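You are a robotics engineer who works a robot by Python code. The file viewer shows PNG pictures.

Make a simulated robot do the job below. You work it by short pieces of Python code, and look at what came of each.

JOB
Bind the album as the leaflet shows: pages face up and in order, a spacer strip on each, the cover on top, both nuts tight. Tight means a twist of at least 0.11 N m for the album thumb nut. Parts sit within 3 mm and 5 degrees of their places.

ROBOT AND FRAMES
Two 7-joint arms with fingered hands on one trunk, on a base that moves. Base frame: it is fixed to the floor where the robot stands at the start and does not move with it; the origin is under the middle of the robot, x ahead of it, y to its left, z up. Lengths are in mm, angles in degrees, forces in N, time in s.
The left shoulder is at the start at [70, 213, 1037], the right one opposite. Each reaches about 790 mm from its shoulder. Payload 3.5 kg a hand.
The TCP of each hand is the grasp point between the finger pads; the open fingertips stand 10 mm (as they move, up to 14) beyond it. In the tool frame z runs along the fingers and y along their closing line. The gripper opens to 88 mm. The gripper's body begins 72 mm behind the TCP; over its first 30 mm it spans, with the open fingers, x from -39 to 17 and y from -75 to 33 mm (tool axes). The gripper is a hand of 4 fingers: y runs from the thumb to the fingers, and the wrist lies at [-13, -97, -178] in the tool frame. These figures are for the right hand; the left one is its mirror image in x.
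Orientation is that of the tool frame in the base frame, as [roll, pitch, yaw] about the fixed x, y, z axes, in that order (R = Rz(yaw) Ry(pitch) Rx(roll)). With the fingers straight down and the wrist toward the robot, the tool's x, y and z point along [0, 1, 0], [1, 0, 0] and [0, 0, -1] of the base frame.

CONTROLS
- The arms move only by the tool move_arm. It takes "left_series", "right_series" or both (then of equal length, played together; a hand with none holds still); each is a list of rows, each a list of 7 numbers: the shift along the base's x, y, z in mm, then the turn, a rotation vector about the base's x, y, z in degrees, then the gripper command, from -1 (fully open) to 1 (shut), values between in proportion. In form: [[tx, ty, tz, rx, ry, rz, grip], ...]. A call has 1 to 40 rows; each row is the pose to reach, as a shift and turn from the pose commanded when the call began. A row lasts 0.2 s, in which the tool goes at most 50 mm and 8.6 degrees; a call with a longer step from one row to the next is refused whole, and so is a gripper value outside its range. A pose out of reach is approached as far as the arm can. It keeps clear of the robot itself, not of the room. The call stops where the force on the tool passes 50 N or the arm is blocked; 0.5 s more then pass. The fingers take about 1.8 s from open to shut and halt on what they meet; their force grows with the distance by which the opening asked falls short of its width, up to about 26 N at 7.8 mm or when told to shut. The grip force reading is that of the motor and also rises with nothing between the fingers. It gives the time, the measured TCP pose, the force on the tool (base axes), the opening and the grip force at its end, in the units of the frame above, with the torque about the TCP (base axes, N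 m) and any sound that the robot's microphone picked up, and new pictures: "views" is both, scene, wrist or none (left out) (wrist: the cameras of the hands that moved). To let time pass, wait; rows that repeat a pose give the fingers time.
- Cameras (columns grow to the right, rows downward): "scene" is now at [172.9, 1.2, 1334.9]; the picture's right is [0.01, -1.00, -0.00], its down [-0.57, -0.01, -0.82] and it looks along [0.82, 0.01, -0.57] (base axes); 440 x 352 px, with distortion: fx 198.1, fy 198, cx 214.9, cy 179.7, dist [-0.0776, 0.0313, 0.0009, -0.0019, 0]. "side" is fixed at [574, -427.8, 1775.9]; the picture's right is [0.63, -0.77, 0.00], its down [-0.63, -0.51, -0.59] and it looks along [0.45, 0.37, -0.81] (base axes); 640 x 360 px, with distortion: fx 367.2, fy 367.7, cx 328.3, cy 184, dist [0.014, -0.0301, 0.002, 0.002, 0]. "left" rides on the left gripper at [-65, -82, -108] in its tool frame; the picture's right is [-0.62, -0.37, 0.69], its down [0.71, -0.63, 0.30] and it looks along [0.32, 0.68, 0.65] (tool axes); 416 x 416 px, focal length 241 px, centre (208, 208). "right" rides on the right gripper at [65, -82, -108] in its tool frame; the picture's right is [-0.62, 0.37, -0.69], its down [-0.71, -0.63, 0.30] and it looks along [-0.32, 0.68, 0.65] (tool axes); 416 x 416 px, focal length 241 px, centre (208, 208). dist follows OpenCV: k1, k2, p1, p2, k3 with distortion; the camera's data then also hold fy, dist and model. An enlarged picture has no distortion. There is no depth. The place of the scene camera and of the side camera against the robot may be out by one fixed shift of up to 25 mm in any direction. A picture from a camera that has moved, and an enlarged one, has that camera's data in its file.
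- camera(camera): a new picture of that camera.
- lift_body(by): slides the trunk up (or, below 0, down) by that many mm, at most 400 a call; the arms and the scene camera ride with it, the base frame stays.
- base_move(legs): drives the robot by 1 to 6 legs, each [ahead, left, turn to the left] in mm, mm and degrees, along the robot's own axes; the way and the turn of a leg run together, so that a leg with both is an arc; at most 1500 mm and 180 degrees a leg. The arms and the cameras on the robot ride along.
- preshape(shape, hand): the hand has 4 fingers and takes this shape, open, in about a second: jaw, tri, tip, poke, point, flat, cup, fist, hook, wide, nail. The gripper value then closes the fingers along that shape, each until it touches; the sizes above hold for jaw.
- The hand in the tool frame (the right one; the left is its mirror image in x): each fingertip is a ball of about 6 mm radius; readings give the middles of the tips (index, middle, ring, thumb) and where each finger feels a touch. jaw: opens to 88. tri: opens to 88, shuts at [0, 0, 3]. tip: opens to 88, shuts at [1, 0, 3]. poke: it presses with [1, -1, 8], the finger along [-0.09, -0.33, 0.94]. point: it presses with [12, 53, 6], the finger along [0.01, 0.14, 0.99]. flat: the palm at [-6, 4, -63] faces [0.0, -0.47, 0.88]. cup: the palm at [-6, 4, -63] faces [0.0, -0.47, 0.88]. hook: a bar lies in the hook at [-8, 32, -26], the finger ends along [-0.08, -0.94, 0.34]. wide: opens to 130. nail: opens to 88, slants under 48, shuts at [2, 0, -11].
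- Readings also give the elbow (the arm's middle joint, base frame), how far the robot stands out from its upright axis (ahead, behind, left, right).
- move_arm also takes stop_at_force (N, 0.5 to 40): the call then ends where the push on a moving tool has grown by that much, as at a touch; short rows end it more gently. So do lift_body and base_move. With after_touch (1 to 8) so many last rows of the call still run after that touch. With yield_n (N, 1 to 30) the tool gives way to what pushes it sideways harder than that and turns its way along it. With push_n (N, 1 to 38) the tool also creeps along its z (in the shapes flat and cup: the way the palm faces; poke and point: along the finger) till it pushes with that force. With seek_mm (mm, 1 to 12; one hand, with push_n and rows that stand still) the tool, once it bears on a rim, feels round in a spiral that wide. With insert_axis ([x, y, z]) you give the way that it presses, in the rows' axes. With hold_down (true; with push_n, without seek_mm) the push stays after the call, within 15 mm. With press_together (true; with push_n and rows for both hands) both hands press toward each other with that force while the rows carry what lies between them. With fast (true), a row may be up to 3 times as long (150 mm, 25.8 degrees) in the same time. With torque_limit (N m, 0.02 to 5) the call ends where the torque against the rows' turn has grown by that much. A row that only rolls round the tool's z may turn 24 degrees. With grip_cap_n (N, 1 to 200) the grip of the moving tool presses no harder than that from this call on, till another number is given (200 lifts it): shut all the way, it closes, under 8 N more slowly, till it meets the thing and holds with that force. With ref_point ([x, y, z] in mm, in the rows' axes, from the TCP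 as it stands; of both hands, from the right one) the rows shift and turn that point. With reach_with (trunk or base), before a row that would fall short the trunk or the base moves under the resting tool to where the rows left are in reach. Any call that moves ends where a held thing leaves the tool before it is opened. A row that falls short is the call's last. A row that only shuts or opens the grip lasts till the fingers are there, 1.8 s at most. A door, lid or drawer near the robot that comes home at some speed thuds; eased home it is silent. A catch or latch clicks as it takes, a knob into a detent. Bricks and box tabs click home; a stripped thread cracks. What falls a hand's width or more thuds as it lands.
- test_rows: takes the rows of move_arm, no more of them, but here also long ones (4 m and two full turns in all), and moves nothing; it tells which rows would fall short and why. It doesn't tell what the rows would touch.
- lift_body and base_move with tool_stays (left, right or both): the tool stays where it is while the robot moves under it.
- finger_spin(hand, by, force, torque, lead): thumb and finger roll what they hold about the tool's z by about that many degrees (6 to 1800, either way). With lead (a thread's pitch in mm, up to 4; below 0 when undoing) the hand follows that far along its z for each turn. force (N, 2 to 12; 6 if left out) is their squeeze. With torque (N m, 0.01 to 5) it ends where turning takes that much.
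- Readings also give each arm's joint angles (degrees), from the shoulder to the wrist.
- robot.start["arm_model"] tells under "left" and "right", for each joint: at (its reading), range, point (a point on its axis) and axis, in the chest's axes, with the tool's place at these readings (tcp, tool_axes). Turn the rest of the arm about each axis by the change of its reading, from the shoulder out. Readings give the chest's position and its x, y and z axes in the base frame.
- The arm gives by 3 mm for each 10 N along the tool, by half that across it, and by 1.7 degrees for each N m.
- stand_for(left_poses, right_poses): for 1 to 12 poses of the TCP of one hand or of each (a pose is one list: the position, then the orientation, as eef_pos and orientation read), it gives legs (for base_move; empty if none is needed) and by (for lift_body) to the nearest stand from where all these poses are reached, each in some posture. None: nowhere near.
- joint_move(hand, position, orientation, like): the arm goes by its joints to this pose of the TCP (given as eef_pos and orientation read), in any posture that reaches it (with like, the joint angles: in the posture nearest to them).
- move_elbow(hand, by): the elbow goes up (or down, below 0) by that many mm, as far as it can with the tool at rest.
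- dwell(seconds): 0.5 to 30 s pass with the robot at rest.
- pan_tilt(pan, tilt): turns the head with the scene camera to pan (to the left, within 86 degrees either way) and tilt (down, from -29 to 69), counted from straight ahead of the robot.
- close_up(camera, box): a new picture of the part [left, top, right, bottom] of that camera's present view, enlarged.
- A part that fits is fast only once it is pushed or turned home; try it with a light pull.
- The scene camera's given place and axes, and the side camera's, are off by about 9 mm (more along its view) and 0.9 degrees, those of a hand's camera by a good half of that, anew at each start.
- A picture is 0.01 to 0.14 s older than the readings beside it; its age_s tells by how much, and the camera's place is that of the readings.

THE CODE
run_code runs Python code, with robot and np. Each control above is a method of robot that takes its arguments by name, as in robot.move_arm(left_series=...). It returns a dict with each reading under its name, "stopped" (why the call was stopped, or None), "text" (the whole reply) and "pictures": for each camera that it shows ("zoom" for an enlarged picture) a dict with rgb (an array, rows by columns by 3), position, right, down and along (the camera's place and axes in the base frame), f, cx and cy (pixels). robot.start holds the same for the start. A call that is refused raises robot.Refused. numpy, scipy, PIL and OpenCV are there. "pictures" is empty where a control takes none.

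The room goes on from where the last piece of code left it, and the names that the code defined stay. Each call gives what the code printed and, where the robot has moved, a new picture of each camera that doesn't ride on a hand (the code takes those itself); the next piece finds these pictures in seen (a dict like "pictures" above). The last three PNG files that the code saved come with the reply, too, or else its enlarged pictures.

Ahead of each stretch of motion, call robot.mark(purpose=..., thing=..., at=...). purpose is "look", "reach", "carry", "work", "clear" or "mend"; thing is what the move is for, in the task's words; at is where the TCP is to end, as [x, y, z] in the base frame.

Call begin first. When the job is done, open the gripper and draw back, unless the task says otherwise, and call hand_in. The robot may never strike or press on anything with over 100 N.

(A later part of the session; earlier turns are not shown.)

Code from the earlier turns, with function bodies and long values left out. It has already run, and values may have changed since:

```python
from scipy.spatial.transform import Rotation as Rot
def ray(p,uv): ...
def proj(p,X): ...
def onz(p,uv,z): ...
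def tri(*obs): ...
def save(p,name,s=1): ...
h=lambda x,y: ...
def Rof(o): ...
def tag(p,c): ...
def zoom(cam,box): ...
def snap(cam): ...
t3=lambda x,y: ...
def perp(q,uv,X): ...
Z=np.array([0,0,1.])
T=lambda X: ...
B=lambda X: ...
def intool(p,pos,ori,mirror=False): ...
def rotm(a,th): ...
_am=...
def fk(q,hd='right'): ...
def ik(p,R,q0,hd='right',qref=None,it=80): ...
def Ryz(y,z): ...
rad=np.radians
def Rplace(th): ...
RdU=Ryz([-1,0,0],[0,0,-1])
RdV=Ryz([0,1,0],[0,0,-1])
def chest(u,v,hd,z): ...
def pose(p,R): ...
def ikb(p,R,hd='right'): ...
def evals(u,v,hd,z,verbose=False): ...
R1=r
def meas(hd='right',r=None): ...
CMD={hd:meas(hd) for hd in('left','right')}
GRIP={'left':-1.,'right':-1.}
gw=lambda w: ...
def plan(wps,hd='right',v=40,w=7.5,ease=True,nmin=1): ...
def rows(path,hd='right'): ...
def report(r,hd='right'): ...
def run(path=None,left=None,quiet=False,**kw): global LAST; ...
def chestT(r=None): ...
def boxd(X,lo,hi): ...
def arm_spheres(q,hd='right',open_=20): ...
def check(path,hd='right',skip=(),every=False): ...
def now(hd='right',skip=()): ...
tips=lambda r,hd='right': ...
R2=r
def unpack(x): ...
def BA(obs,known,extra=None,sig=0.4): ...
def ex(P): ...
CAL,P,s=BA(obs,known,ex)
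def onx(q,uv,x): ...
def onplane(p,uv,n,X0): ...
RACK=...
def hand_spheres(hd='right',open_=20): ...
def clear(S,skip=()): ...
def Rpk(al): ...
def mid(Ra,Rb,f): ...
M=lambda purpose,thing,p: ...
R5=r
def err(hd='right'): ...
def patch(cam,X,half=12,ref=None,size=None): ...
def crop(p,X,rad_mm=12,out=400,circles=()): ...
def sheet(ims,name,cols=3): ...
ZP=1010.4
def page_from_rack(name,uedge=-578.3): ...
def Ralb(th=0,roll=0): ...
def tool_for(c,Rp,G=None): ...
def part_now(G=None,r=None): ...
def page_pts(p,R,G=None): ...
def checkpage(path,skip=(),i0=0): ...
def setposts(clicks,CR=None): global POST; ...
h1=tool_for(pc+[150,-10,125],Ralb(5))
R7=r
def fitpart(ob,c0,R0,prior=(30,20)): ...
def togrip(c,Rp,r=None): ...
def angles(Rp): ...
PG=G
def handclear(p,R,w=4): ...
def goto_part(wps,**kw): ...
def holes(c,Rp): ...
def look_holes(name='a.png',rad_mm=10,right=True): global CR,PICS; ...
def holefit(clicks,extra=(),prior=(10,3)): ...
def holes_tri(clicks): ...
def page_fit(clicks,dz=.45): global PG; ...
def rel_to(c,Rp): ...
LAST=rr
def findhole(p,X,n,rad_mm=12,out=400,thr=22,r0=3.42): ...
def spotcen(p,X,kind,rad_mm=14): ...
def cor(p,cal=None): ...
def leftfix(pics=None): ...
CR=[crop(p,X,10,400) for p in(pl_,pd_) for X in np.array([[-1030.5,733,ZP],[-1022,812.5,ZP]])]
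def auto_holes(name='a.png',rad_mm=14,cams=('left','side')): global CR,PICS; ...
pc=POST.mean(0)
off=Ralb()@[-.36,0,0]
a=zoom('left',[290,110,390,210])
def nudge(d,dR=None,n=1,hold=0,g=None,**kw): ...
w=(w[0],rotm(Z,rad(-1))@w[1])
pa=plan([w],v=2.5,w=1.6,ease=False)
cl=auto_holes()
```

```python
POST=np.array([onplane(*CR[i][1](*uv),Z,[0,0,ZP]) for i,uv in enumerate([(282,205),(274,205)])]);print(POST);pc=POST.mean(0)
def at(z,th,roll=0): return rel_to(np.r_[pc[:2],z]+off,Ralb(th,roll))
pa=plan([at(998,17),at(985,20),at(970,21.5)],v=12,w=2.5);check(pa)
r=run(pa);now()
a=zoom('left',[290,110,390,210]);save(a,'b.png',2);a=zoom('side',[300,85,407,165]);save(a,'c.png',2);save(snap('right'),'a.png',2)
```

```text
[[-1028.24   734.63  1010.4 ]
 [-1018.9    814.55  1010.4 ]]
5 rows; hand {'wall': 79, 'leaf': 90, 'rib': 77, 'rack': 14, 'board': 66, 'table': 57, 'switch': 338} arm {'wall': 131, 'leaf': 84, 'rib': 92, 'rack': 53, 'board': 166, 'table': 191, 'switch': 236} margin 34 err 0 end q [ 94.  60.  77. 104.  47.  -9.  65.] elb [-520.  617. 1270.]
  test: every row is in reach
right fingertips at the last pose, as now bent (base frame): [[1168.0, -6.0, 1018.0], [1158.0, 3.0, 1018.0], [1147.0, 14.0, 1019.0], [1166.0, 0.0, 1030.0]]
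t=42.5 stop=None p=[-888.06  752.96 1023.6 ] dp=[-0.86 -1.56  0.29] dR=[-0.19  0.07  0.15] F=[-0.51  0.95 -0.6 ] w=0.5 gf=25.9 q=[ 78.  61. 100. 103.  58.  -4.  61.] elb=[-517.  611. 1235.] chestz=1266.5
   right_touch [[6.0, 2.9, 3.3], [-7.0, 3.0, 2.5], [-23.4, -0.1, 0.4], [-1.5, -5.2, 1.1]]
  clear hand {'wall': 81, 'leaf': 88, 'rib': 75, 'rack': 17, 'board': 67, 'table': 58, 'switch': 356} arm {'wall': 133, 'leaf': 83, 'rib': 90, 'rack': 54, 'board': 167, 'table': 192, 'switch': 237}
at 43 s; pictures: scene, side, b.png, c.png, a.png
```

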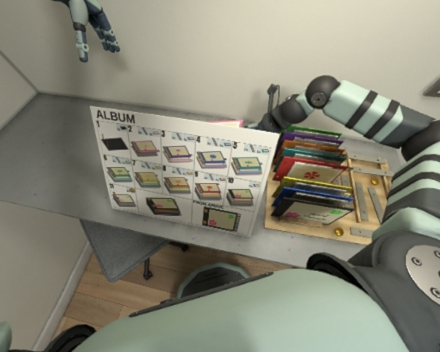

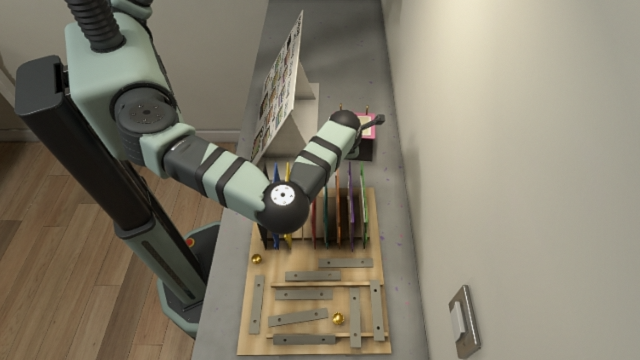

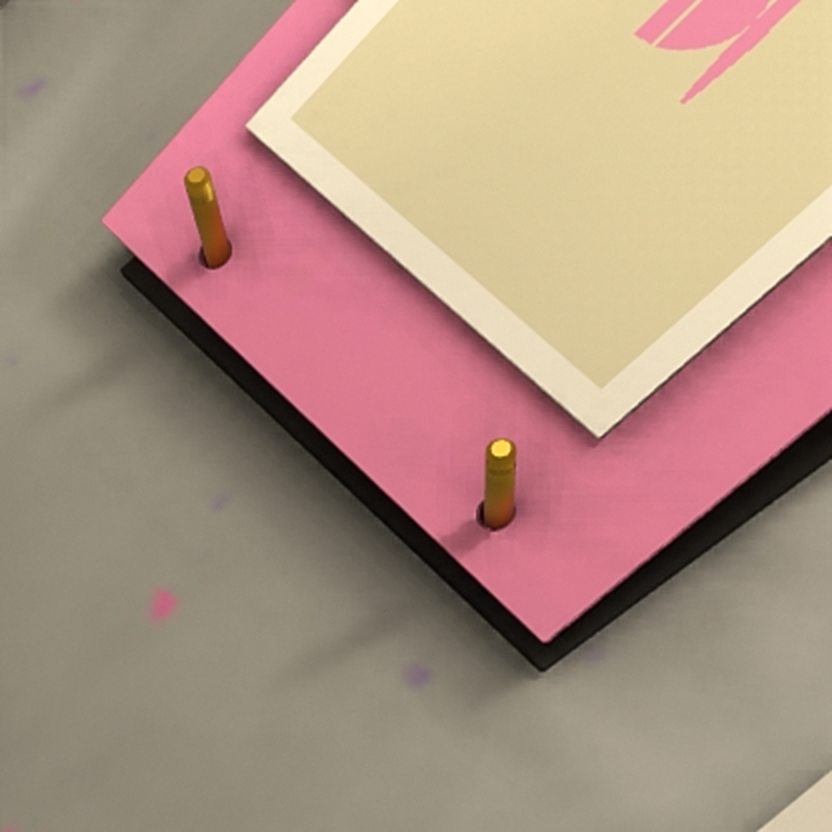

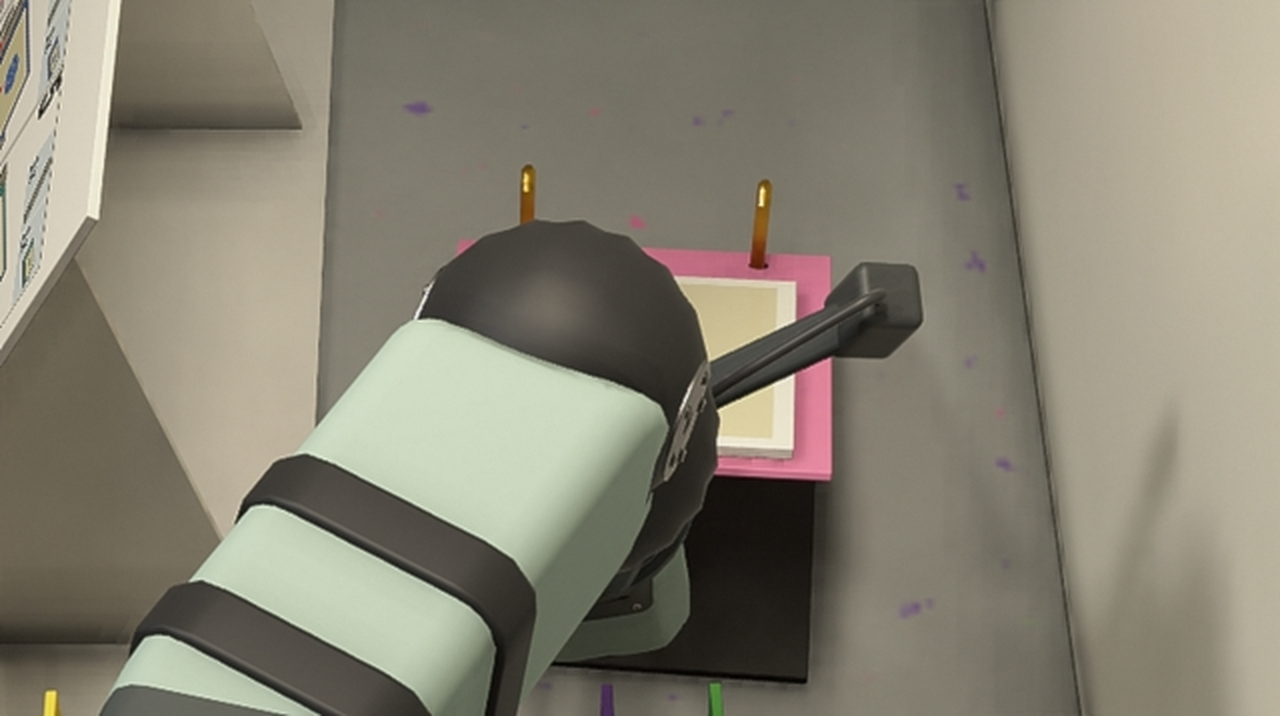

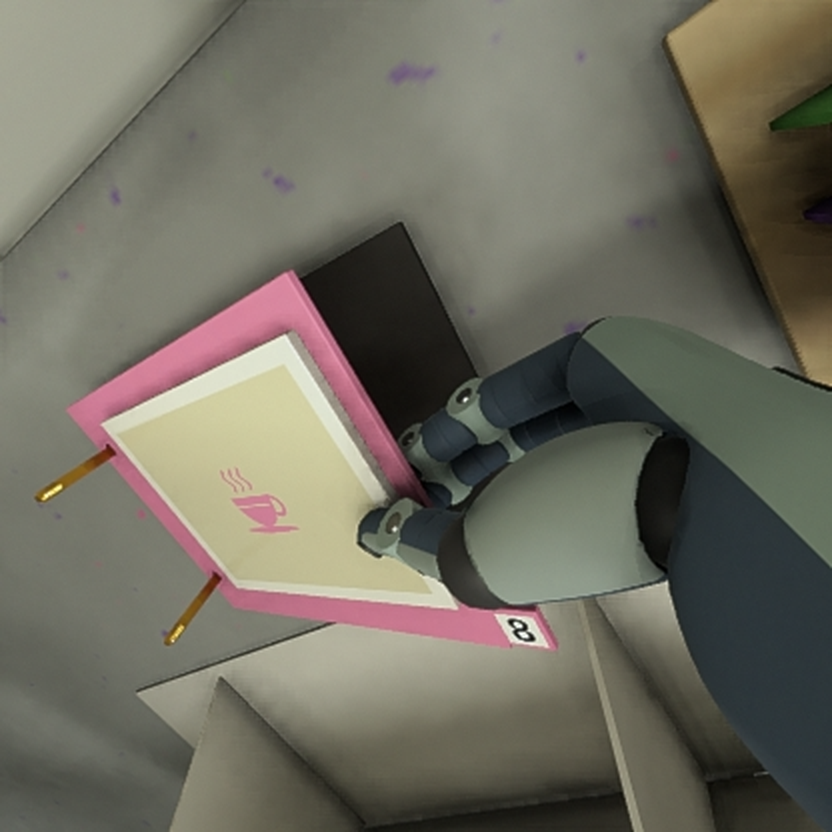

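```python
def Rhand(pitch,yaw=10,roll=0):
    return Ralb()@rotm(Z,rad(yaw))@rotm([0,1,0],-rad(pitch))@rotm([1,0,0],rad(roll))@Rplace(0)
def hand_angles(R):
    e=Rot.from_matrix(Ralb().T@R@Rplace(0).T).as_euler('xyz',degrees=True);return -e[1],e[2],e[0]
def release_path(zs,tab=0,th0=23,w=30):
    """zs: top of the stack"""
    seat=at(zs+7.5,th0);pit,yaw,roll=hand_angles(seat[1]);print('hand',pit,yaw,roll)
    F=np.array([-5,w/2+6,3]);A=Ralb();pcz=np.r_[POST.mean(0)[:2],0]
    f0=A.T@(seat[0]+seat[1]@F-pcz);print('F0',f0)
    def wp(a,z,pitch,k):
        R=Rhand(pitch,yaw,roll*k);return (pcz+A@[a,f0[1],z]-R@F,R,gw(w))
    p1=plan([seat],v=10,w=2.5,ease=False);p1+=[(seat[0],seat[1],gw(w))]
    keep=CMD['right'],GRIP['right'];CMD['right']=seat;GRIP['right']=gw(w)
    p2=plan([wp(146,zs+27,28,.6),wp(150,zs+14,35,.2),wp(160+tab*.5,zs+12,38,0),wp(172+tab,zs+13,40,0),wp(174+tab,zs+45,44,0)],v=11,w=5)
    CMD['right'],GRIP['right']=keep
    return p1+p2
pa=release_path(942.3);check(pa)
print([round(handclear(p,R,(1-g)*44)['rack']) for p,R,g in pa]);print([round(handclear(p,R,(1-g)*44)['table']) for p,R,g in pa])
```

```text
hand 20.68078554536056 8.5131904832772 6.105460467922198
F0 [140.73  -5.24 986.38]
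13 rows; hand {'wall': 69, 'leaf': 85, 'rib': 64, 'rack': 11, 'board': 38, 'table': 9, 'switch': 358} arm {'wall': 123, 'leaf': 64, 'rib': 81, 'rack': 41, 'board': 152, 'table': 175, 'switch': 235} margin 28 err 0 end q [116.  40.  49.  98.  55. -17.  81.] elb [-607.  637. 1352.]
  test: every row is in reach
right fingertips at the last pose, as now bent (base frame): [[1148.0, -23.0, 999.0], [1139.0, -13.0, 1001.0], [1128.0, -1.0, 1003.0], [1151.0, -12.0, 1009.0]]
[13, 11, 11, 12, 16, 22, 29, 25, 21, 25, 33, 36, 36]
[49, 42, 36, 32, 23, 15, 10, 9, 10, 15, 26, 36, 42]
at 43 s; pictures: scene, side
```

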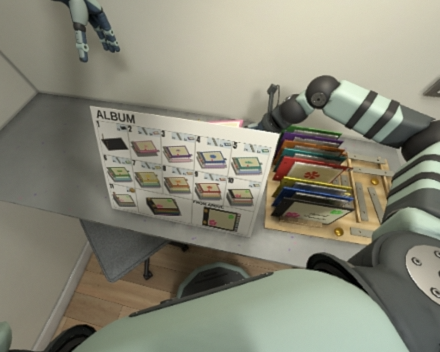

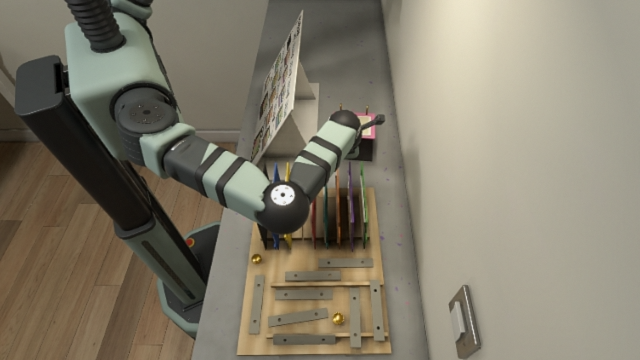

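```python
r=run(pa[:3]);M('clear','pink page 8',pa[-1][0]);r=run(pa[3:]);now()
a=zoom('left',[290,70,416,200]);save(a,'b.png',2);a=zoom('side',[300,95,407,175]);save(a,'c.png',2);save(snap('right'),'a.png',2)
```

```text
t=44.5 stop=None p=[-887.31  754.16 1007.3 ] dp=[ 1.93 -1.49 -0.17] dR=[-0.11 -0.02 -0.31] F=[-0.06 -0.08 -0.7 ] w=30.8 gf=0.1 q=[ 77.  59.  99. 102.  58.  -3.  61.] elb=[-524.  613. 1230.] chestz=1266.6
t=46.9 stop=None p=[-862.66  751.26 1004.7 ] dp=[ 1.28 -2.54  0.21] dR=[-0.01  0.2  -0.25] F=[-0.02  0.28  0.3 ] w=30.7 gf=0.1 q=[97. 46. 80. 96. 75. -7. 74.] elb=[-585.  639. 1291.] chestz=1269.4
  clear hand {'wall': 77, 'leaf': 79, 'rib': 70, 'rack': 34, 'board': 63, 'table': 45, 'switch': 402} arm {'wall': 131, 'leaf': 62, 'rib': 93, 'rack': 92, 'board': 197, 'table': 219, 'switch': 256}
at 47 s; pictures: scene, side, b.png, c.png, a.png
```

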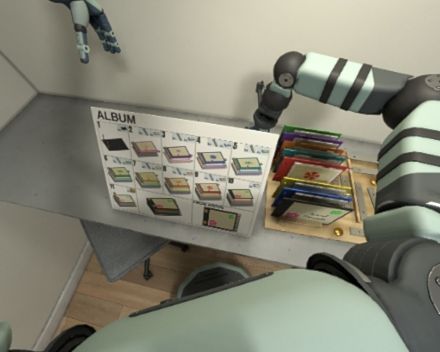

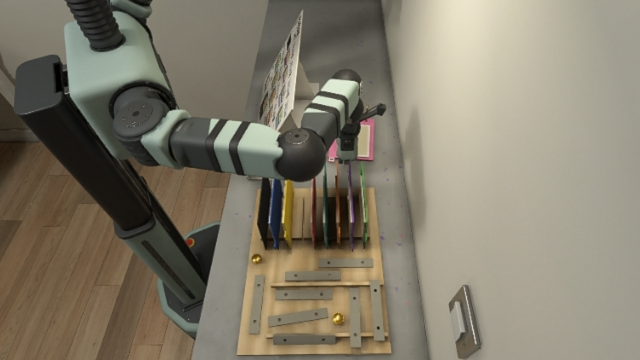

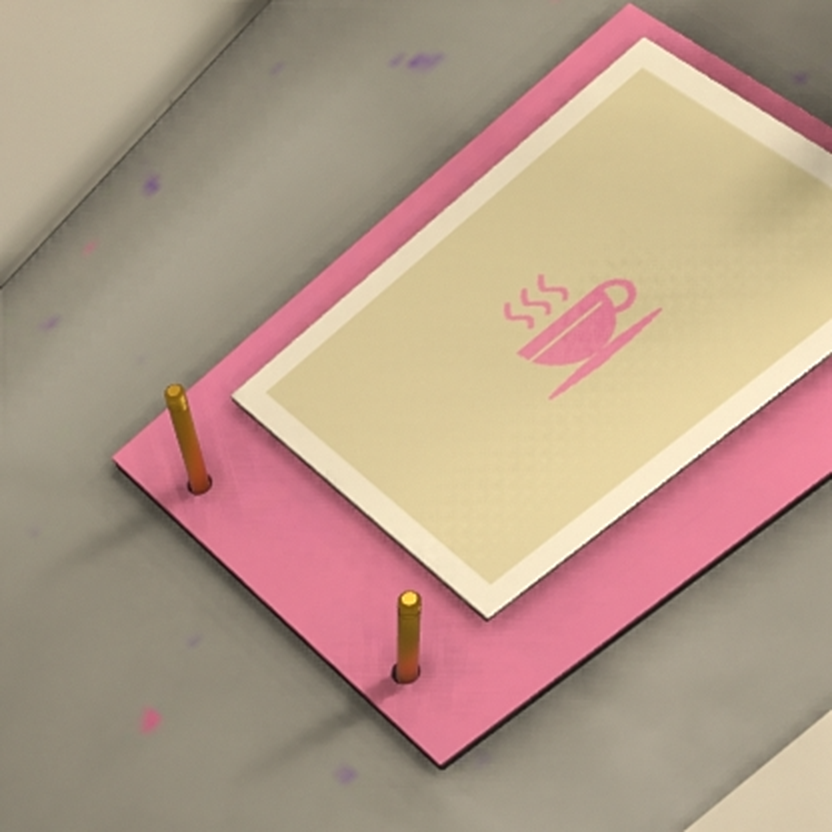

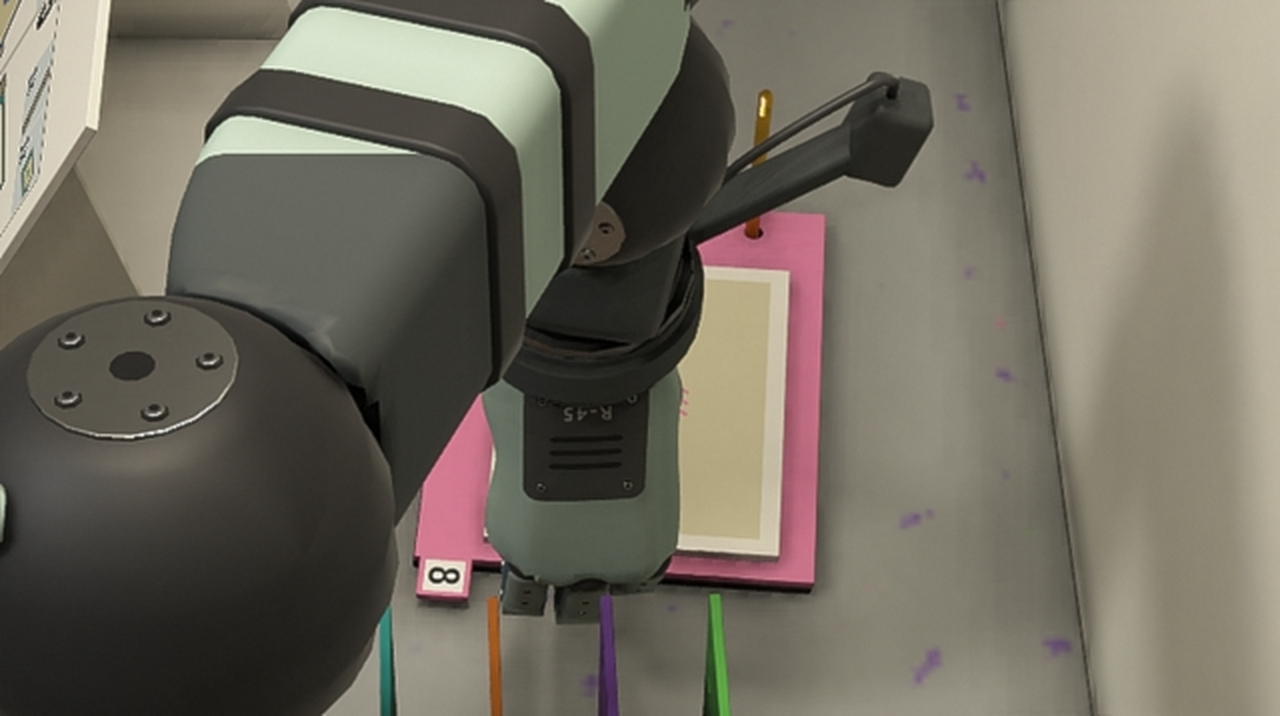

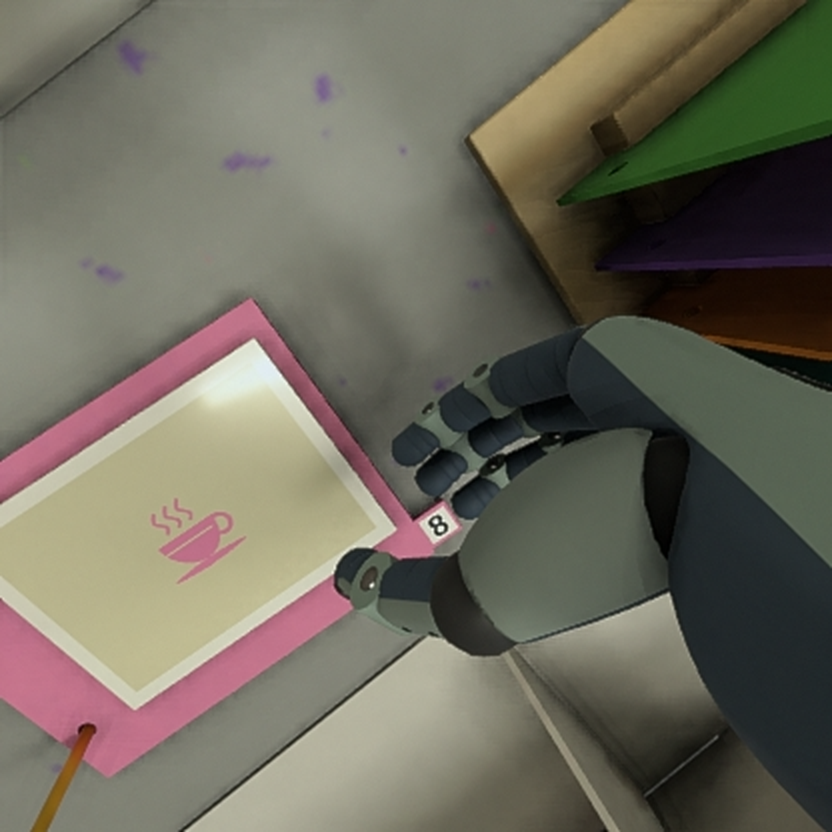

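```python
STR={a:(T(P['s'+a+'1']),T(P['s'+a+'2'])) for a in 'ABCDEFGH'}
def strip_pose(a):
    """centre of the top face; x across, y along, z up (x = away from the fingers' side)"""
    h1_,h2_=STR[a];c=(h1_+h2_)/2;ey=h2_-h1_;ey/=np.linalg.norm(ey)
    if a in 'AGH': ey=-ey
    ex=np.cross(ey,Z);ex/=np.linalg.norm(ex);return c,np.stack([ex,ey,np.cross(ex,ey)],1)
cS,RS=strip_pose('E');Rg=RS@RdU;print(cS,Rg)
p0,R0=CMD['right']
pa=plan([(p0+[5,0,60],mid(R0,RdV,.1)),([-790,745,1125],mid(R0,RdV,.45)),([-640,720,1130],RdV),([-490,660,1110],mid(RdV,Rg,.6)),(cS+[0,0,55],Rg)]);check(pa,every=True)
```

```text
[-416.7   623.76  951.46] [[ 0.14 -0.99  0.  ]
 [-0.99 -0.14 -0.  ]
 [ 0.    0.   -1.  ]]
[-863.  754. 1028.] [108.  43.  67.  96.  70. -13.  74.] [-597.  639. 1330.] 0 {'wall': 126, 'leaf': 70, 'rib': 110, 'rack': 113, 'board': 219, 'table': 241, 'switch': 273}
[-859.  754. 1064.] [119.  40.  57.  98.  68. -19.  71.] [-604.  628. 1373.] 0 {'wall': 129, 'leaf': 84, 'rib': 136, 'rack': 150, 'board': 257, 'table': 268, 'switch': 300}
[-851.  753. 1084.] [127.  37.  49. 100.  65. -22.  67.] [-609.  615. 1404.] 0 {'wall': 134, 'leaf': 94, 'rib': 150, 'rack': 171, 'board': 275, 'table': 268, 'switch': 324}
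[-837.  751. 1102.] [134.  36.  43. 103.  63. -23.  62.] [-608.  601. 1428.] 0 {'wall': 141, 'leaf': 103, 'rib': 160, 'rack': 187, 'board': 275, 'table': 268, 'switch': 343}
[-819.  749. 1115.] [140.  35.  38. 106.  62. -23.  56.] [-602.  587. 1446.] 0 {'wall': 149, 'leaf': 107, 'rib': 168, 'rack': 197, 'board': 275, 'table': 268, 'switch': 354}
[-801.  747. 1123.] [144.  36.  35. 109.  61. -21.  50.] [-593.  575. 1457.] 0 {'wall': 158, 'leaf': 108, 'rib': 171, 'rack': 197, 'board': 275, 'table': 268, 'switch': 360}
[-783.  744. 1126.] [148.  37.  32. 113.  61. -18.  44.] [-582.  565. 1464.] 0 {'wall': 167, 'leaf': 106, 'rib': 170, 'rack': 197, 'board': 275, 'table': 268, 'switch': 359}
[-764.  741. 1127.] [151.  39.  29. 116.  61. -14.  37.] [-568.  557. 1466.] 0 {'wall': 177, 'leaf': 105, 'rib': 169, 'rack': 197, 'board': 275, 'table': 268, 'switch': 356}
[-744.  739. 1128.] [154.  42.  27. 120.  62.  -9.  30.] [-550.  549. 1464.] 0 {'wall': 187, 'leaf': 105, 'rib': 170, 'rack': 197, 'board': 275, 'table': 268, 'switch': 350}
[-722.  735. 1129.] [158.  46.  25. 124.  64.  -5.  22.] [-528.  540. 1458.] 0 {'wall': 197, 'leaf': 109, 'rib': 172, 'rack': 197, 'board': 275, 'table': 268, 'switch': 342}
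[-700.  732. 1129.] [162.  51.  23. 127.  66.   0.  13.] [-501.  530. 1446.] 0 {'wall': 208, 'leaf': 116, 'rib': 177, 'rack': 197, 'board': 275, 'table': 268, 'switch': 332}
[-678.  728. 1130.] [167.  58.  22. 130.  70.   5.   3.] [-472.  521. 1424.] 0 {'wall': 220, 'leaf': 127, 'rib': 184, 'rack': 196, 'board': 275, 'table': 268, 'switch': 322}
[-657.  724. 1130.] [170.  70.  25. 133.  79.  10.  -8.] [-439.  516. 1377.] 2 {'wall': 231, 'leaf': 140, 'rib': 193, 'rack': 192, 'board': 275, 'table': 268, 'switch': 309}
[-637.  719. 1130.] [170.  84.  35. 135.  84.  13. -20.] [-416.  512. 1314.] 44 {'wall': 239, 'leaf': 152, 'rib': 203, 'rack': 174, 'board': 271, 'table': 268, 'switch': 298}
[-617.  713. 1130.] [138.  95.  75. 134.  84.  10. -37.] [-401.  493. 1268.] 68 {'wall': 241, 'leaf': 182, 'rib': 217, 'rack': 159, 'board': 242, 'table': 267, 'switch': 295}
[-597.  707. 1128.] [115. 101.  97. 131.  84.   6. -52.] [-387.  459. 1260.] 26 {'wall': 243, 'leaf': 213, 'rib': 217, 'rack': 165, 'board': 236, 'table': 259, 'switch': 283}
[-577.  699. 1127.] [105. 107. 105. 129.  81.   0. -66.] [-377.  426. 1261.] 0 {'wall': 245, 'leaf': 221, 'rib': 217, 'rack': 175, 'board': 243, 'table': 260, 'switch': 267}
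[-557.  691. 1124.] [ 96. 113. 110. 125.  75.  -7. -79.] [-371.  398. 1269.] 0 {'wall': 246, 'leaf': 221, 'rib': 217, 'rack': 188, 'board': 259, 'table': 268, 'switch': 255}
[-538.  682. 1121.] [ 89. 117. 112. 121.  70. -15. -91.] [-369.  378. 1281.] 0 {'wall': 245, 'leaf': 221, 'rib': 217, 'rack': 196, 'board': 271, 'table': 268, 'switch': 244}
[-520.  674. 1118.] [  83.  120.  113.  117.   67.  -23. -102.] [-370.  365. 1296.] 0 {'wall': 243, 'leaf': 221, 'rib': 217, 'rack': 197, 'board': 275, 'table': 268, 'switch': 235}
[-502.  666. 1113.] [  76.  122.  114.  113.   64.  -30. -113.] [-372.  359. 1313.] 0 {'wall': 240, 'leaf': 221, 'rib': 217, 'rack': 197, 'board': 275, 'table': 268, 'switch': 228}
[-486.  658. 1109.] [  67.  123.  115.  108.   61.  -38. -123.] [-376.  360. 1334.] 0 {'wall': 235, 'leaf': 221, 'rib': 217, 'rack': 197, 'board': 275, 'table': 268, 'switch': 221}
[-471.  651. 1098.] [  58.  123.  115.  104.   56.  -45. -133.] [-381.  368. 1355.] 0 {'wall': 230, 'leaf': 221, 'rib': 217, 'rack': 197, 'board': 270, 'table': 268, 'switch': 214}
[-456.  644. 1081.] [  47.  124.  114.  100.   49.  -52. -141.] [-389.  383. 1374.] 0 {'wall': 224, 'leaf': 221, 'rib': 217, 'rack': 197, 'board': 253, 'table': 268, 'switch': 207}
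[-443.  637. 1059.] [  35.  123.  112.   97.   39.  -57. -147.] [-399.  406. 1390.] 0 {'wall': 218, 'leaf': 221, 'rib': 217, 'rack': 197, 'board': 231, 'table': 256, 'switch': 200}
[-430.  631. 1034.] [  21.  122.  111.   93.   25.  -62. -150.] [-410.  435. 1398.] 0 {'wall': 211, 'leaf': 221, 'rib': 217, 'rack': 197, 'board': 206, 'table': 231, 'switch': 194}
[-421.  626. 1016.] [  10.  122.  111.   91.   11.  -65. -149.] [-420.  461. 1400.] 0 {'wall': 207, 'leaf': 221, 'rib': 217, 'rack': 197, 'board': 188, 'table': 212, 'switch': 190}
[-417.  624. 1006.] [   2.  121.  110.   90.   -2.  -66. -144.] [-428.  478. 1400.] 0 {'wall': 205, 'leaf': 221, 'rib': 217, 'rack': 197, 'board': 179, 'table': 203, 'switch': 188}
28 rows; hand {'wall': 74, 'leaf': 70, 'rib': 80, 'rack': 28, 'board': 33, 'table': 58, 'switch': 190} arm {'wall': 126, 'leaf': 70, 'rib': 110, 'rack': 113, 'board': 179, 'table': 203, 'switch': 188} margin 0 err 68 end q [   2.  121.  110.   90.   -2.  -66. -144.] elb [-428.  478. 1400.]
  test: right hand would fall short: row 27, 28 (row 27: joint 1, 7 at its end (1 is at the shoulder); short by 2.0 mm and 45.0 degrees; another posture of the arm reaches the last pose; with reach_with the robot looks for a place from which the rows are in reach)
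right fingertips at the last pose, as now bent (base frame): [[730.0, -188.0, 1005.0], [741.0, -197.0, 1005.0], [752.0, -206.0, 1008.0], [705.0
at 47 s; pictures: scene, side
```

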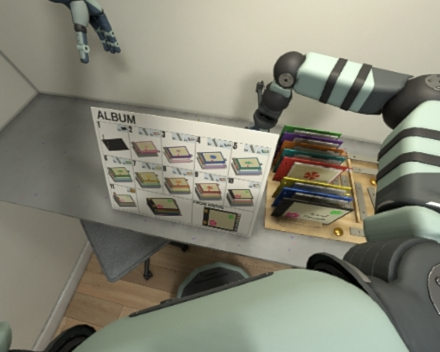

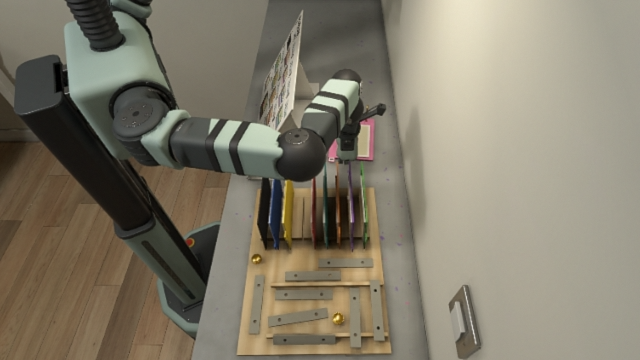

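```python
AX=np.array([0,.605,.796]);AX/=np.linalg.norm(AX)
def spinmid(Ra,Rb,f,sign):
    """part f of the way from Ra to Rb, spinning about the hand's axis in the sense given"""
    rv=Rot.from_matrix(Rb@Ra.T).as_rotvec();a=np.linalg.norm(rv)
    if (rv@(Ra@AX+Rb@AX))*sign<0: rv=rv/a*(a-2*np.pi)
    return Rot.from_rotvec(rv*f).as_matrix()@Ra
for sg in(1,-1): print(sg,spinmid(R0,Rg,.5,sg)[:,1])
sg=1 if spinmid(R0,Rg,.5,1)[1,1]>0 else -1
S_=lambda f:spinmid(R0,Rg,f,sg)
pa=plan([(p0+[5,0,60],S_(.02)),([-790,745,1125],S_(.18)),([-660,725,1135],S_(.5)),([-510,670,1115],S_(.82)),(cS+[0,0,55],Rg)]);check(pa,every=True)
t=robot.test_rows(right_series=rows(pa));print({k:v for k,v in t.items() if k!='pictures'})
```

```text
1 [-0.07 -0.93 -0.36]
-1 [-0.24  0.9  -0.36]
[-863.  754. 1027.] [107.  44.  68.  96.  70. -13.  75.] [-592.  639. 1327.] 0 {'wall': 125, 'leaf': 71, 'rib': 110, 'rack': 111, 'board': 217, 'table': 239, 'switch': 270}
[-859.  754. 1063.] [118.  44.  60.  98.  67. -19.  75.] [-590.  628. 1363.] 0 {'wall': 126, 'leaf': 86, 'rib': 136, 'rack': 143, 'board': 252, 'table': 268, 'switch': 287}
[-850.  753. 1085.] [125.  44.  53. 101.  64. -22.  69.] [-580.  616. 1386.] 0 {'wall': 129, 'leaf': 97, 'rib': 150, 'rack': 161, 'board': 272, 'table': 268, 'switch': 300}
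[-832.  751. 1104.] [132.  46.  48. 104.  63. -23.  62.] [-563.  602. 1402.] 0 {'wall': 132, 'leaf': 110, 'rib': 163, 'rack': 176, 'board': 275, 'table': 268, 'switch': 306}
[-812.  748. 1117.] [138.  49.  44. 106.  62. -23.  53.] [-543.  589. 1409.] 0 {'wall': 136, 'leaf': 120, 'rib': 175, 'rack': 188, 'board': 275, 'table': 268, 'switch': 305}
[-792.  745. 1125.] [142.  52.  41. 108.  62. -22.  44.] [-524.  577. 1409.] 0 {'wall': 139, 'leaf': 130, 'rib': 185, 'rack': 194, 'board': 275, 'table': 268, 'switch': 300}
[-776.  743. 1127.] [145.  56.  39. 109.  63. -21.  35.] [-506.  569. 1403.] 0 {'wall': 141, 'leaf': 138, 'rib': 192, 'rack': 194, 'board': 275, 'table': 268, 'switch': 292}
[-760.  741. 1129.] [147.  60.  38. 110.  64. -20.  25.] [-489.  561. 1394.] 0 {'wall': 143, 'leaf': 148, 'rib': 200, 'rack': 193, 'board': 275, 'table': 268, 'switch': 283}
[-744.  739. 1131.] [149.  64.  39. 111.  66. -19.  15.] [-473.  554. 1381.] 0 {'wall': 144, 'leaf': 159, 'rib': 209, 'rack': 191, 'board': 275, 'table': 268, 'switch': 273}
[-729.  737. 1132.] [150.  69.  40. 111.  69. -18.   5.] [-458.  547. 1366.] 0 {'wall': 145, 'leaf': 171, 'rib': 217, 'rack': 189, 'board': 275, 'table': 268, 'switch': 263}
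[-713.  735. 1133.] [150.  73.  43. 110.  72. -17.  -6.] [-446.  540. 1348.] 0 {'wall': 146, 'leaf': 183, 'rib': 217, 'rack': 184, 'board': 275, 'table': 268, 'switch': 253}
[-698.  732. 1134.] [149.  78.  47. 109.  76. -17. -17.] [-435.  534. 1331.] 0 {'wall': 147, 'leaf': 197, 'rib': 217, 'rack': 177, 'board': 273, 'table': 268, 'switch': 243}
[-682.  729. 1135.] [146.  82.  52. 108.  79. -17. -28.] [-427.  528. 1315.] 0 {'wall': 147, 'leaf': 211, 'rib': 217, 'rack': 171, 'board': 270, 'table': 268, 'switch': 232}
[-665.  726. 1135.] [143.  85.  58. 107.  82. -17. -39.] [-420.  522. 1301.] 0 {'wall': 148, 'leaf': 221, 'rib': 217, 'rack': 166, 'board': 265, 'table': 268, 'switch': 220}
[-648.  722. 1135.] [139.  88.  64. 105.  84. -18. -50.] [-415.  515. 1290.] 4 {'wall': 148, 'leaf': 221, 'rib': 217, 'rack': 163, 'board': 259, 'table': 268, 'switch': 208}
[-630.  717. 1134.] [134.  90.  71. 103.  84. -19. -61.] [-410.  508. 1281.] 18 {'wall': 148, 'leaf': 221, 'rib': 217, 'rack': 161, 'board': 253, 'table': 268, 'switch': 196}
[-612.  711. 1133.] [127.  92.  79. 101.  84. -21. -72.] [-405.  500. 1275.] 30 {'wall': 149, 'leaf': 221, 'rib': 217, 'rack': 160, 'board': 249, 'table': 268, 'switch': 186}
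[-594.  705. 1131.] [117.  94.  90.  99.  84. -23. -83.] [-401.  491. 1273.] 39 {'wall': 150, 'leaf': 221, 'rib': 217, 'rack': 161, 'board': 247, 'table': 268, 'switch': 177}
[-576.  698. 1128.] [104.  96. 102.  98.  84. -26. -94.] [-396.  481. 1275.] 43 {'wall': 153, 'leaf': 221, 'rib': 217, 'rack': 165, 'board': 249, 'table': 268, 'switch': 169}
[-557.  690. 1125.] [  86.   98.  116.   96.   84.  -30. -105.] [-391.  470. 1283.] 36 {'wall': 157, 'leaf': 221, 'rib': 217, 'rack': 172, 'board': 259, 'table': 268, 'switch': 163}
[-538.  682. 1121.] [  68.  102.  128.   95.   84.  -36. -116.] [-387.  456. 1301.] 12 {'wall': 165, 'leaf': 221, 'rib': 217, 'rack': 183, 'board': 272, 'table': 268, 'switch': 162}
[-519.  674. 1117.] [  52.  108.  134.   94.   79.  -44. -125.] [-387.  442. 1328.] 0 {'wall': 172, 'leaf': 221, 'rib': 217, 'rack': 195, 'board': 275, 'table': 268, 'switch': 163}
[-499.  665. 1111.] [  37.  116.  134.   95.   64.  -53. -131.] [-395.  431. 1369.] 0 {'wall': 177, 'leaf': 221, 'rib': 217, 'rack': 197, 'board': 275, 'table': 268, 'switch': 164}
[-480.  656. 1094.] [  28.  121.  129.   95.   49.  -59. -136.] [-406.  429. 1394.] 0 {'wall': 182, 'leaf': 221, 'rib': 217, 'rack': 197, 'board': 264, 'table': 268, 'switch': 166}
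[-459.  646. 1069.] [  21.  123.  122.   95.   35.  -63. -141.] [-414.  437. 1406.] 0 {'wall': 189, 'leaf': 221, 'rib': 217, 'rack': 197, 'board': 239, 'table': 264, 'switch': 171}
[-439.  635. 1040.] [  13.  123.  116.   93.   20.  -65. -145.] [-421.  452. 1408.] 0 {'wall': 196, 'leaf': 221, 'rib': 217, 'rack': 197, 'board': 210, 'table': 235, 'switch': 179}
[-424.  628. 1017.] [   6.  122.  112.   91.    5.  -65. -145.] [-426.  469. 1404.] 0 {'wall': 202, 'leaf': 221, 'rib': 217, 'rack': 197, 'board': 189, 'table': 214, 'switch': 185}
[-417.  624. 1006.] [  -1.  122.  110.   90.   -7.  -66. -141.] [-431.  482. 1401.] 0 {'wall': 205, 'leaf': 221, 'rib': 217, 'rack': 197, 'board': 179, 'table': 203, 'switch': 188}
28 rows; hand {'wall': 72, 'leaf': 85, 'rib': 79, 'rack': 23, 'board': 33, 'table': 58, 'switch': 162} arm {'wall': 125, 'leaf': 71, 'rib': 110, 'rack': 111, 'board': 179, 'table': 203, 'switch': 162} margin 0 err 43 end q [  -1.  122.  110.   90.   -7.  -66. -141.] elb [-431.  482. 1401.]
  test: right hand would fall short: row 27, 28 (row 27: joint 1, 7 at its end (1 is at the shoulder); short by 2.0 mm and 45.0 degrees; another posture of the arm reaches the last pose; with reach_with the robot looks for a place from which the rows are in reach)
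right fingertips at the last pose, as now bent (base frame): [[730.0, -188.0, 1005.0], [741.0, -197.0, 1005.0], [752.0, -206.0, 1008.0], [705.0
{'stopped': None, 'text': 'right hand would fall short: row 27, 28 (row 27: joint 1, 7 at its end (1 is at the shoulder); short by 2.0 mm and 45.0 degrees; another posture of the arm reaches the last pose; with reach_with the robot looks for a place from which the rows are in reach)\nright fingertips at the last pose, as now bent (base frame): [[730.0, -188.0, 1005.0], [741.0, -197.0, 1005.0], [752.0, -206.0, 1008.0], [705.0, -223.0, 1006.0]]', 'right hand would fall short': 'row 27, 28 (row 27: joint 1, 7 at its end (1 is at the shoulder); short by 2.0 mm and 45.0 degrees; another posture of the arm reaches the last pose; with reach_with the robot looks for a place from which the rows are in reach)', 'right fingertips at the last pose, as now bent (base frame)': [[730.0, -188.0, 1005.0], [741.0, -197.0, 1005.0], [752.0, -206.0, 1008.0], [705.0, -223.0, 1006.0]]}
at 47 s; pictures: scene, side
```

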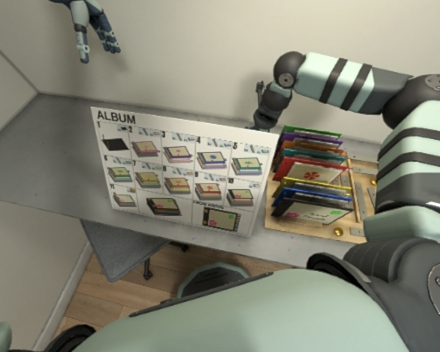

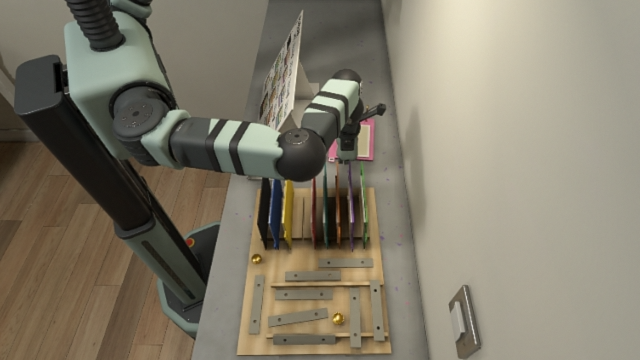

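```python
def jac(q,hd='right'):
    t,Rc,ps,ax=fk(q,hd);return t,Rc,np.vstack([np.cross(ax,t-ps).T/200,ax.T])
def sim(path,q,hd='right',W=np.ones(7),k=0.,ch=None,qref=None):
    c,Rc=ch or chestT();rg=_am[hd][5]+[1,-1];q=np.array(q,float);out=[];mid_=rg.mean(1) if qref is None else qref
    for p,R,g in path:
        pt=Rc.T@(p-c);Rt=Rc.T@R
        for it in range(10):
            t,Rq,J=jac(q,hd);e=np.r_[(pt-t)/200,Rot.from_matrix(Rt@Rq.T).as_rotvec()]
            w=W.copy()
            for _ in range(3):
                Jp=(w[:,None]*J.T)@np.linalg.inv((J*w)@J.T+3e-4*np.eye(6));dq=Jp@e
                if it<4: dq=dq+(np.eye(7)-Jp@J)@(w*rad(mid_-q))*k
                if it<3: dq*=.4
                dq*=min(1,.15/max(1e-9,np.abs(dq).max()));qn=q+np.degrees(dq);bad=((qn<rg[:,0])&(dq<0)&(q<=rg[:,0]+1e-6))|((qn>rg[:,1])&(dq>0)&(q>=rg[:,1]-1e-6))
                if not bad.any(): break
                w[bad]=1e-6
            q=np.clip(qn,rg[:,0],rg[:,1])
        t,Rq,J=jac(q,hd);out.append((q.copy(),np.linalg.norm(np.r_[(pt-t),200*Rot.from_matrix(Rt@Rq.T).as_rotvec()])))
    return out
def plan_from(start,wps,**kw):
    keep=CMD['right'];CMD['right']=start
    try: return plan(wps,**kw)
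    finally: CMD['right']=keep
v=RACK['pink']-1
D=[(plan_from(meas('right',R1),[([-900,765,1250],Ryz([-1,.3,0],[0,0,-1])),([-992,738,1060],RdU)]),R1['right_joint angles'],R2['right_joint angles']),
 (plan_from((np.array([-1019,734,1000.]),RdU),[([-1012,738,1045],RdU),([-900,745,1130],mid(RdU,Rpk(10),.08)),([-700,710,1150],mid(RdU,Rpk(10),.45)),([-560,650,1125],mid(RdU,Rpk(10),.85)),([-528,v,1060],Rpk(10)),([-535,v,1012],Rpk(10))]),[114,18,36,86,6,-18,-72],R5['right_joint angles']),
 (plan_from((np.array([-588,629,1007.]),Rpk(10)),[([-562,629,1037],Rpk(10)),([-562,629,1117],Rpk(10)),([-570,637,1157],Rpk(10)),([-620,700,1165],mid(Rpk(10),h1[1],.55)),h1]),[121,146,49,107,35,-42,-61],R7['right_joint angles']),
 (plan_from(meas('right',R7),[([-881.5,751.4,1063],Rhand(9,8,6.4))]),R7['right_joint angles'],[78,67,101,106,51,-12,62]),
 (plan_from((np.array([-887.3,754,1007.]),Rhand(20.7,8.5,6.1)),[([-875,754,970],Rhand(38,8.5,0)),meas()]),[77,59,99,102,58,-3,61],LAST['right_joint angles'])]
for k in(0,.005,.02):
    print(k)
    for pth,qa,qb in D: print('  ',(sim(pth,qa,k=k)[-1][0]-qb).round())
o=sim(pa,LAST['right_joint angles']);print([(q.round().tolist(),round(e)) for q,e in o[10::3]],o[-1])
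```

```text
0
   [-1.  0.  1. -1.  0. -0. -1.]
   [ 1. -0. -0. -2.  1.  0. -1.]
   [ 17.  -0. -19.  -1.  -2.  -0.   0.]
   [-2.  0.  1.  1. -2.  1. -1.]
   [-9. -0. 13. -3.  8.  5. -3.]
0.005
   [-0. -1. -1. -1. -1. -0.  0.]
   [ 0. -1. -1. -1. -0. -0. -0.]
   [ 12.  -1. -14.  -1.  -2.  -0.  -0.]
   [ 0.  1. -2.  1. -3.  1. -0.]
   [-7. -0. 11. -3.  6.  4. -3.]
0.02
   [ 1. -2. -4. -1. -5. -0.  2.]
   [-2. -2. -3. -0. -6. -1.  2.]
   [ 2. -1. -3. -1. -1.  0. -0.]
   [  6.   1. -10.   1.  -7.  -0.   1.]
   [-3. -0.  4. -2.  2.  1. -1.]
[([124.0, 77.0, 75.0, 109.0, 83.0, -13.0, -8.0], 0), ([136.0, 85.0, 66.0, 106.0, 83.0, -17.0, -39.0], 0), ([169.0, 85.0, 29.0, 97.0, 83.0, -26.0, -72.0], 19), ([169.0, 76.0, 14.0, 80.0, 83.0, -45.0, -112.0], 42), ([169.0, 67.0, -11.0, 69.0, 83.0, -68.0, -156.0], 43), ([169.0, 66.0, -37.0, 72.0, 55.0, -76.0, -171.0], 38)] (array([ 169.  ,   67.24,  -46.34,   73.71,   38.03,  -75.88, -171.  ]), np.float64(33.540353168944705))
at 47 s; pictures: none, as the robot has not moved
```

```python
import time
def rv_(R):
    v=np.array([R[2,1]-R[1,2],R[0,2]-R[2,0],R[1,0]-R[0,1]])/2;s=np.linalg.norm(v)
    return v if s<1e-9 else v/s*np.arctan2(s,(np.trace(R)-1)/2)
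RG=_am['right'][5];MID=RG.mean(1)
def sim(path,q,k=.02,ch=None):
    c,Rc=ch or chestT();rg=RG+[1,-1];q=np.array(q,float);out=[]
    for p,R,g in path:
        pt=Rc.T@(p-c);Rt=Rc.T@R
        for it in range(4):
            t,Rq,J=jac(q);e=np.r_[(pt-t)/200,rv_(Rt@Rq.T)]
            if it==3: break
            w=np.ones(7)
            for _ in range(3):
                Jp=(w[:,None]*J.T)@np.linalg.inv((J*w)@J.T+3e-4*np.eye(6));dq=Jp@e*(.5 if it==0 else 1)
                if it==0: n=w*rad(MID-q)*k*.5;dq=dq+n-Jp@(J@n)
                dq*=min(1,.4/max(1e-9,np.abs(dq).max()));qn=q+np.degrees(dq);bad=((qn<rg[:,0])&(q<=rg[:,0]+1e-6))|((qn>rg[:,1])&(q>=rg[:,1]-1e-6))
                if not (bad&(w>.5)).any(): break
                w[bad]=1e-6
            q=np.clip(qn,rg[:,0],rg[:,1])
        out.append((q.copy(),200*np.linalg.norm(e)))
    return out
def rate(path,q0,held=None,ends=(1,1),skip=()):
    o=sim(path,q0);Q=np.array([x[0] for x in o]);mar=np.minimum(Q-RG[:,0],RG[:,1]-Q).min(1);er=max(x[1] for x in o)
    cl={}
    for i,((p,R,g),q) in enumerate(zip(path,Q)):
        H,A,ps=arm_spheres(q,'right',(1-g)*44);S=[H,A]
        if held is not None: S.append(np.c_[held[:,:3]@R.T+p,held[:,3]])
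        if ends[0]<=i<len(path)-ends[1]:
            for k_,x in clear(np.vstack(S),skip).items(): cl[k_]=min(cl.get(k_,999),x)
    step=np.abs(np.diff(np.vstack([q0,Q]),axis=0)).max()
    return dict(Q=Q,mar=mar,err=er,cl=cl,step=step)
NEED={'wall':45,'leaf':30,'rib':25,'rack':20,'board':15,'table':15,'switch':70}
def cost(rt,n,qend=None):
    c=rt['err']*2+np.maximum(0,14-rt['mar']).max()*3+np.maximum(0,20-rt['mar'][-1])*2+sum(max(0,NEED[k]-v) for k,v in rt['cl'].items())*3+max(0,rt['step']-14)*2+n*1.0
    if qend is not None: c+=np.abs(rt['Q'][-1]-qend).max()*.3
    return c
def optimise(start,q0,pre,vias,post,sign,held=None,qend=None,tmax=25,seed=0,ends=(1,1),**kw):
    """vias: [(position, fraction of the turn)]; pre/post: fixed waypoints"""
    rng=np.random.default_rng(seed);Ra=pre[-1][1] if pre else start[1];Rb=post[0][1]
    def build(x):
        w=[(np.array(p)+x[i,:3]*30,Rot.from_rotvec(rad(x[i,4:]*8)).as_matrix()@(spinmid(Ra,Rb,f+x[i,3]*.08,sign) if sign else mid(Ra,Rb,np.clip(f+x[i,3]*.08,0,1)))) for i,(p,f) in enumerate(vias)]
        return list(pre)+w+list(post)
    def ev(x):
        pa=plan_from(start,build(x),**kw);rt=rate(pa,q0,held,ends);return cost(rt,len(pa),qend)+.15*(x**2).sum(),pa,rt
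    x=np.zeros((len(vias),7));best=ev(x);t0=time.time();sg=.8;n=0
    while time.time()-t0<tmax:
        y=x+rng.normal(size=x.shape)*sg*(rng.random(x.shape)<.4);e=ev(y);n+=1
        if e[0]<best[0]: x,best=y,e;sg=min(1.5,sg*1.25)
        else: sg=max(.25,sg*.95)
    show(best[2],len(best[1]),f'cost {best[0]:.0f} n={n}');return build(x),best[1],best[2]
def show(rt,n,s=''): print(s,n,'rows; margin',rt['mar'].min().round(),'err',round(rt['err']),'step',round(rt['step']),{k:round(v) for k,v in rt['cl'].items()},'end q',rt['Q'][-1].round())
q0=LAST['right_joint angles'];st0=CMD['right']
wA,paA,rtA=optimise(st0,q0,[(p0+[5,0,60],R0)],[([-790,775,1120],.3),([-660,790,1115],.6),([-500,740,1090],.85)],[(cS+[0,0,55],Rg)],-1,tmax=25)
Rg2=Rg@rotm(Z,np.pi)
wB,paB,rtB=optimise(st0,q0,[(p0+[5,0,60],R0)],[([-790,775,1120],.3),([-660,790,1115],.6),([-500,740,1090],.85)],[(cS+[0,0,55],Rg2)],0,tmax=20)
for w in wA+wB: print(w[0].round(),w[1][:,1],w[1][:,2])
```

```text
cost 112 n=144 29 rows; margin 1.0 err 1 step 15 {'wall': 58, 'leaf': 85, 'rib': 89, 'rack': 28, 'board': 45, 'table': 70, 'switch': 142} end q [  22.  115.  114.   86.   43.  -63. -171.]
cost 88 n=180 18 rows; margin 1.0 err 2 step 14 {'wall': 49, 'leaf': 84, 'rib': 89, 'rack': 21, 'board': 46, 'table': 71, 'switch': 153} end q [163.  46. -37. 129.  52.  16.  55.]
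[-859.  754. 1064.] [ 0.69  0.02 -0.72] [-0.72 -0.02 -0.69]
[-806.  792. 1136.] [ 0.    0.89 -0.46] [-0.57 -0.38 -0.73]
[-650.  773. 1125.] [-0.39  0.89 -0.23] [-0.27 -0.35 -0.9 ]
[-468.  676. 1121.] [-0.89  0.37  0.26] [-0.27  0.01 -0.96]
[-417.  624. 1006.] [-0.99 -0.14  0.  ] [ 0. -0. -1.]
[-859.  754. 1064.] [ 0.69  0.02 -0.72] [-0.72 -0.02 -0.69]
[-818.  759. 1122.] [ 0.8   0.04 -0.59] [-0.59 -0.04 -0.8 ]
[-654.  789. 1115.] [ 0.95  0.08 -0.29] [-0.3   0.07 -0.95]
[-499.  733. 1120.] [ 0.98  0.16 -0.09] [-0.09  0.02 -1.  ]
[-417.  624. 1006.] [ 0.99  0.14 -0.  ] [ 0. -0. -1.]
at 47 s; pictures: none, as the robot has not moved
```

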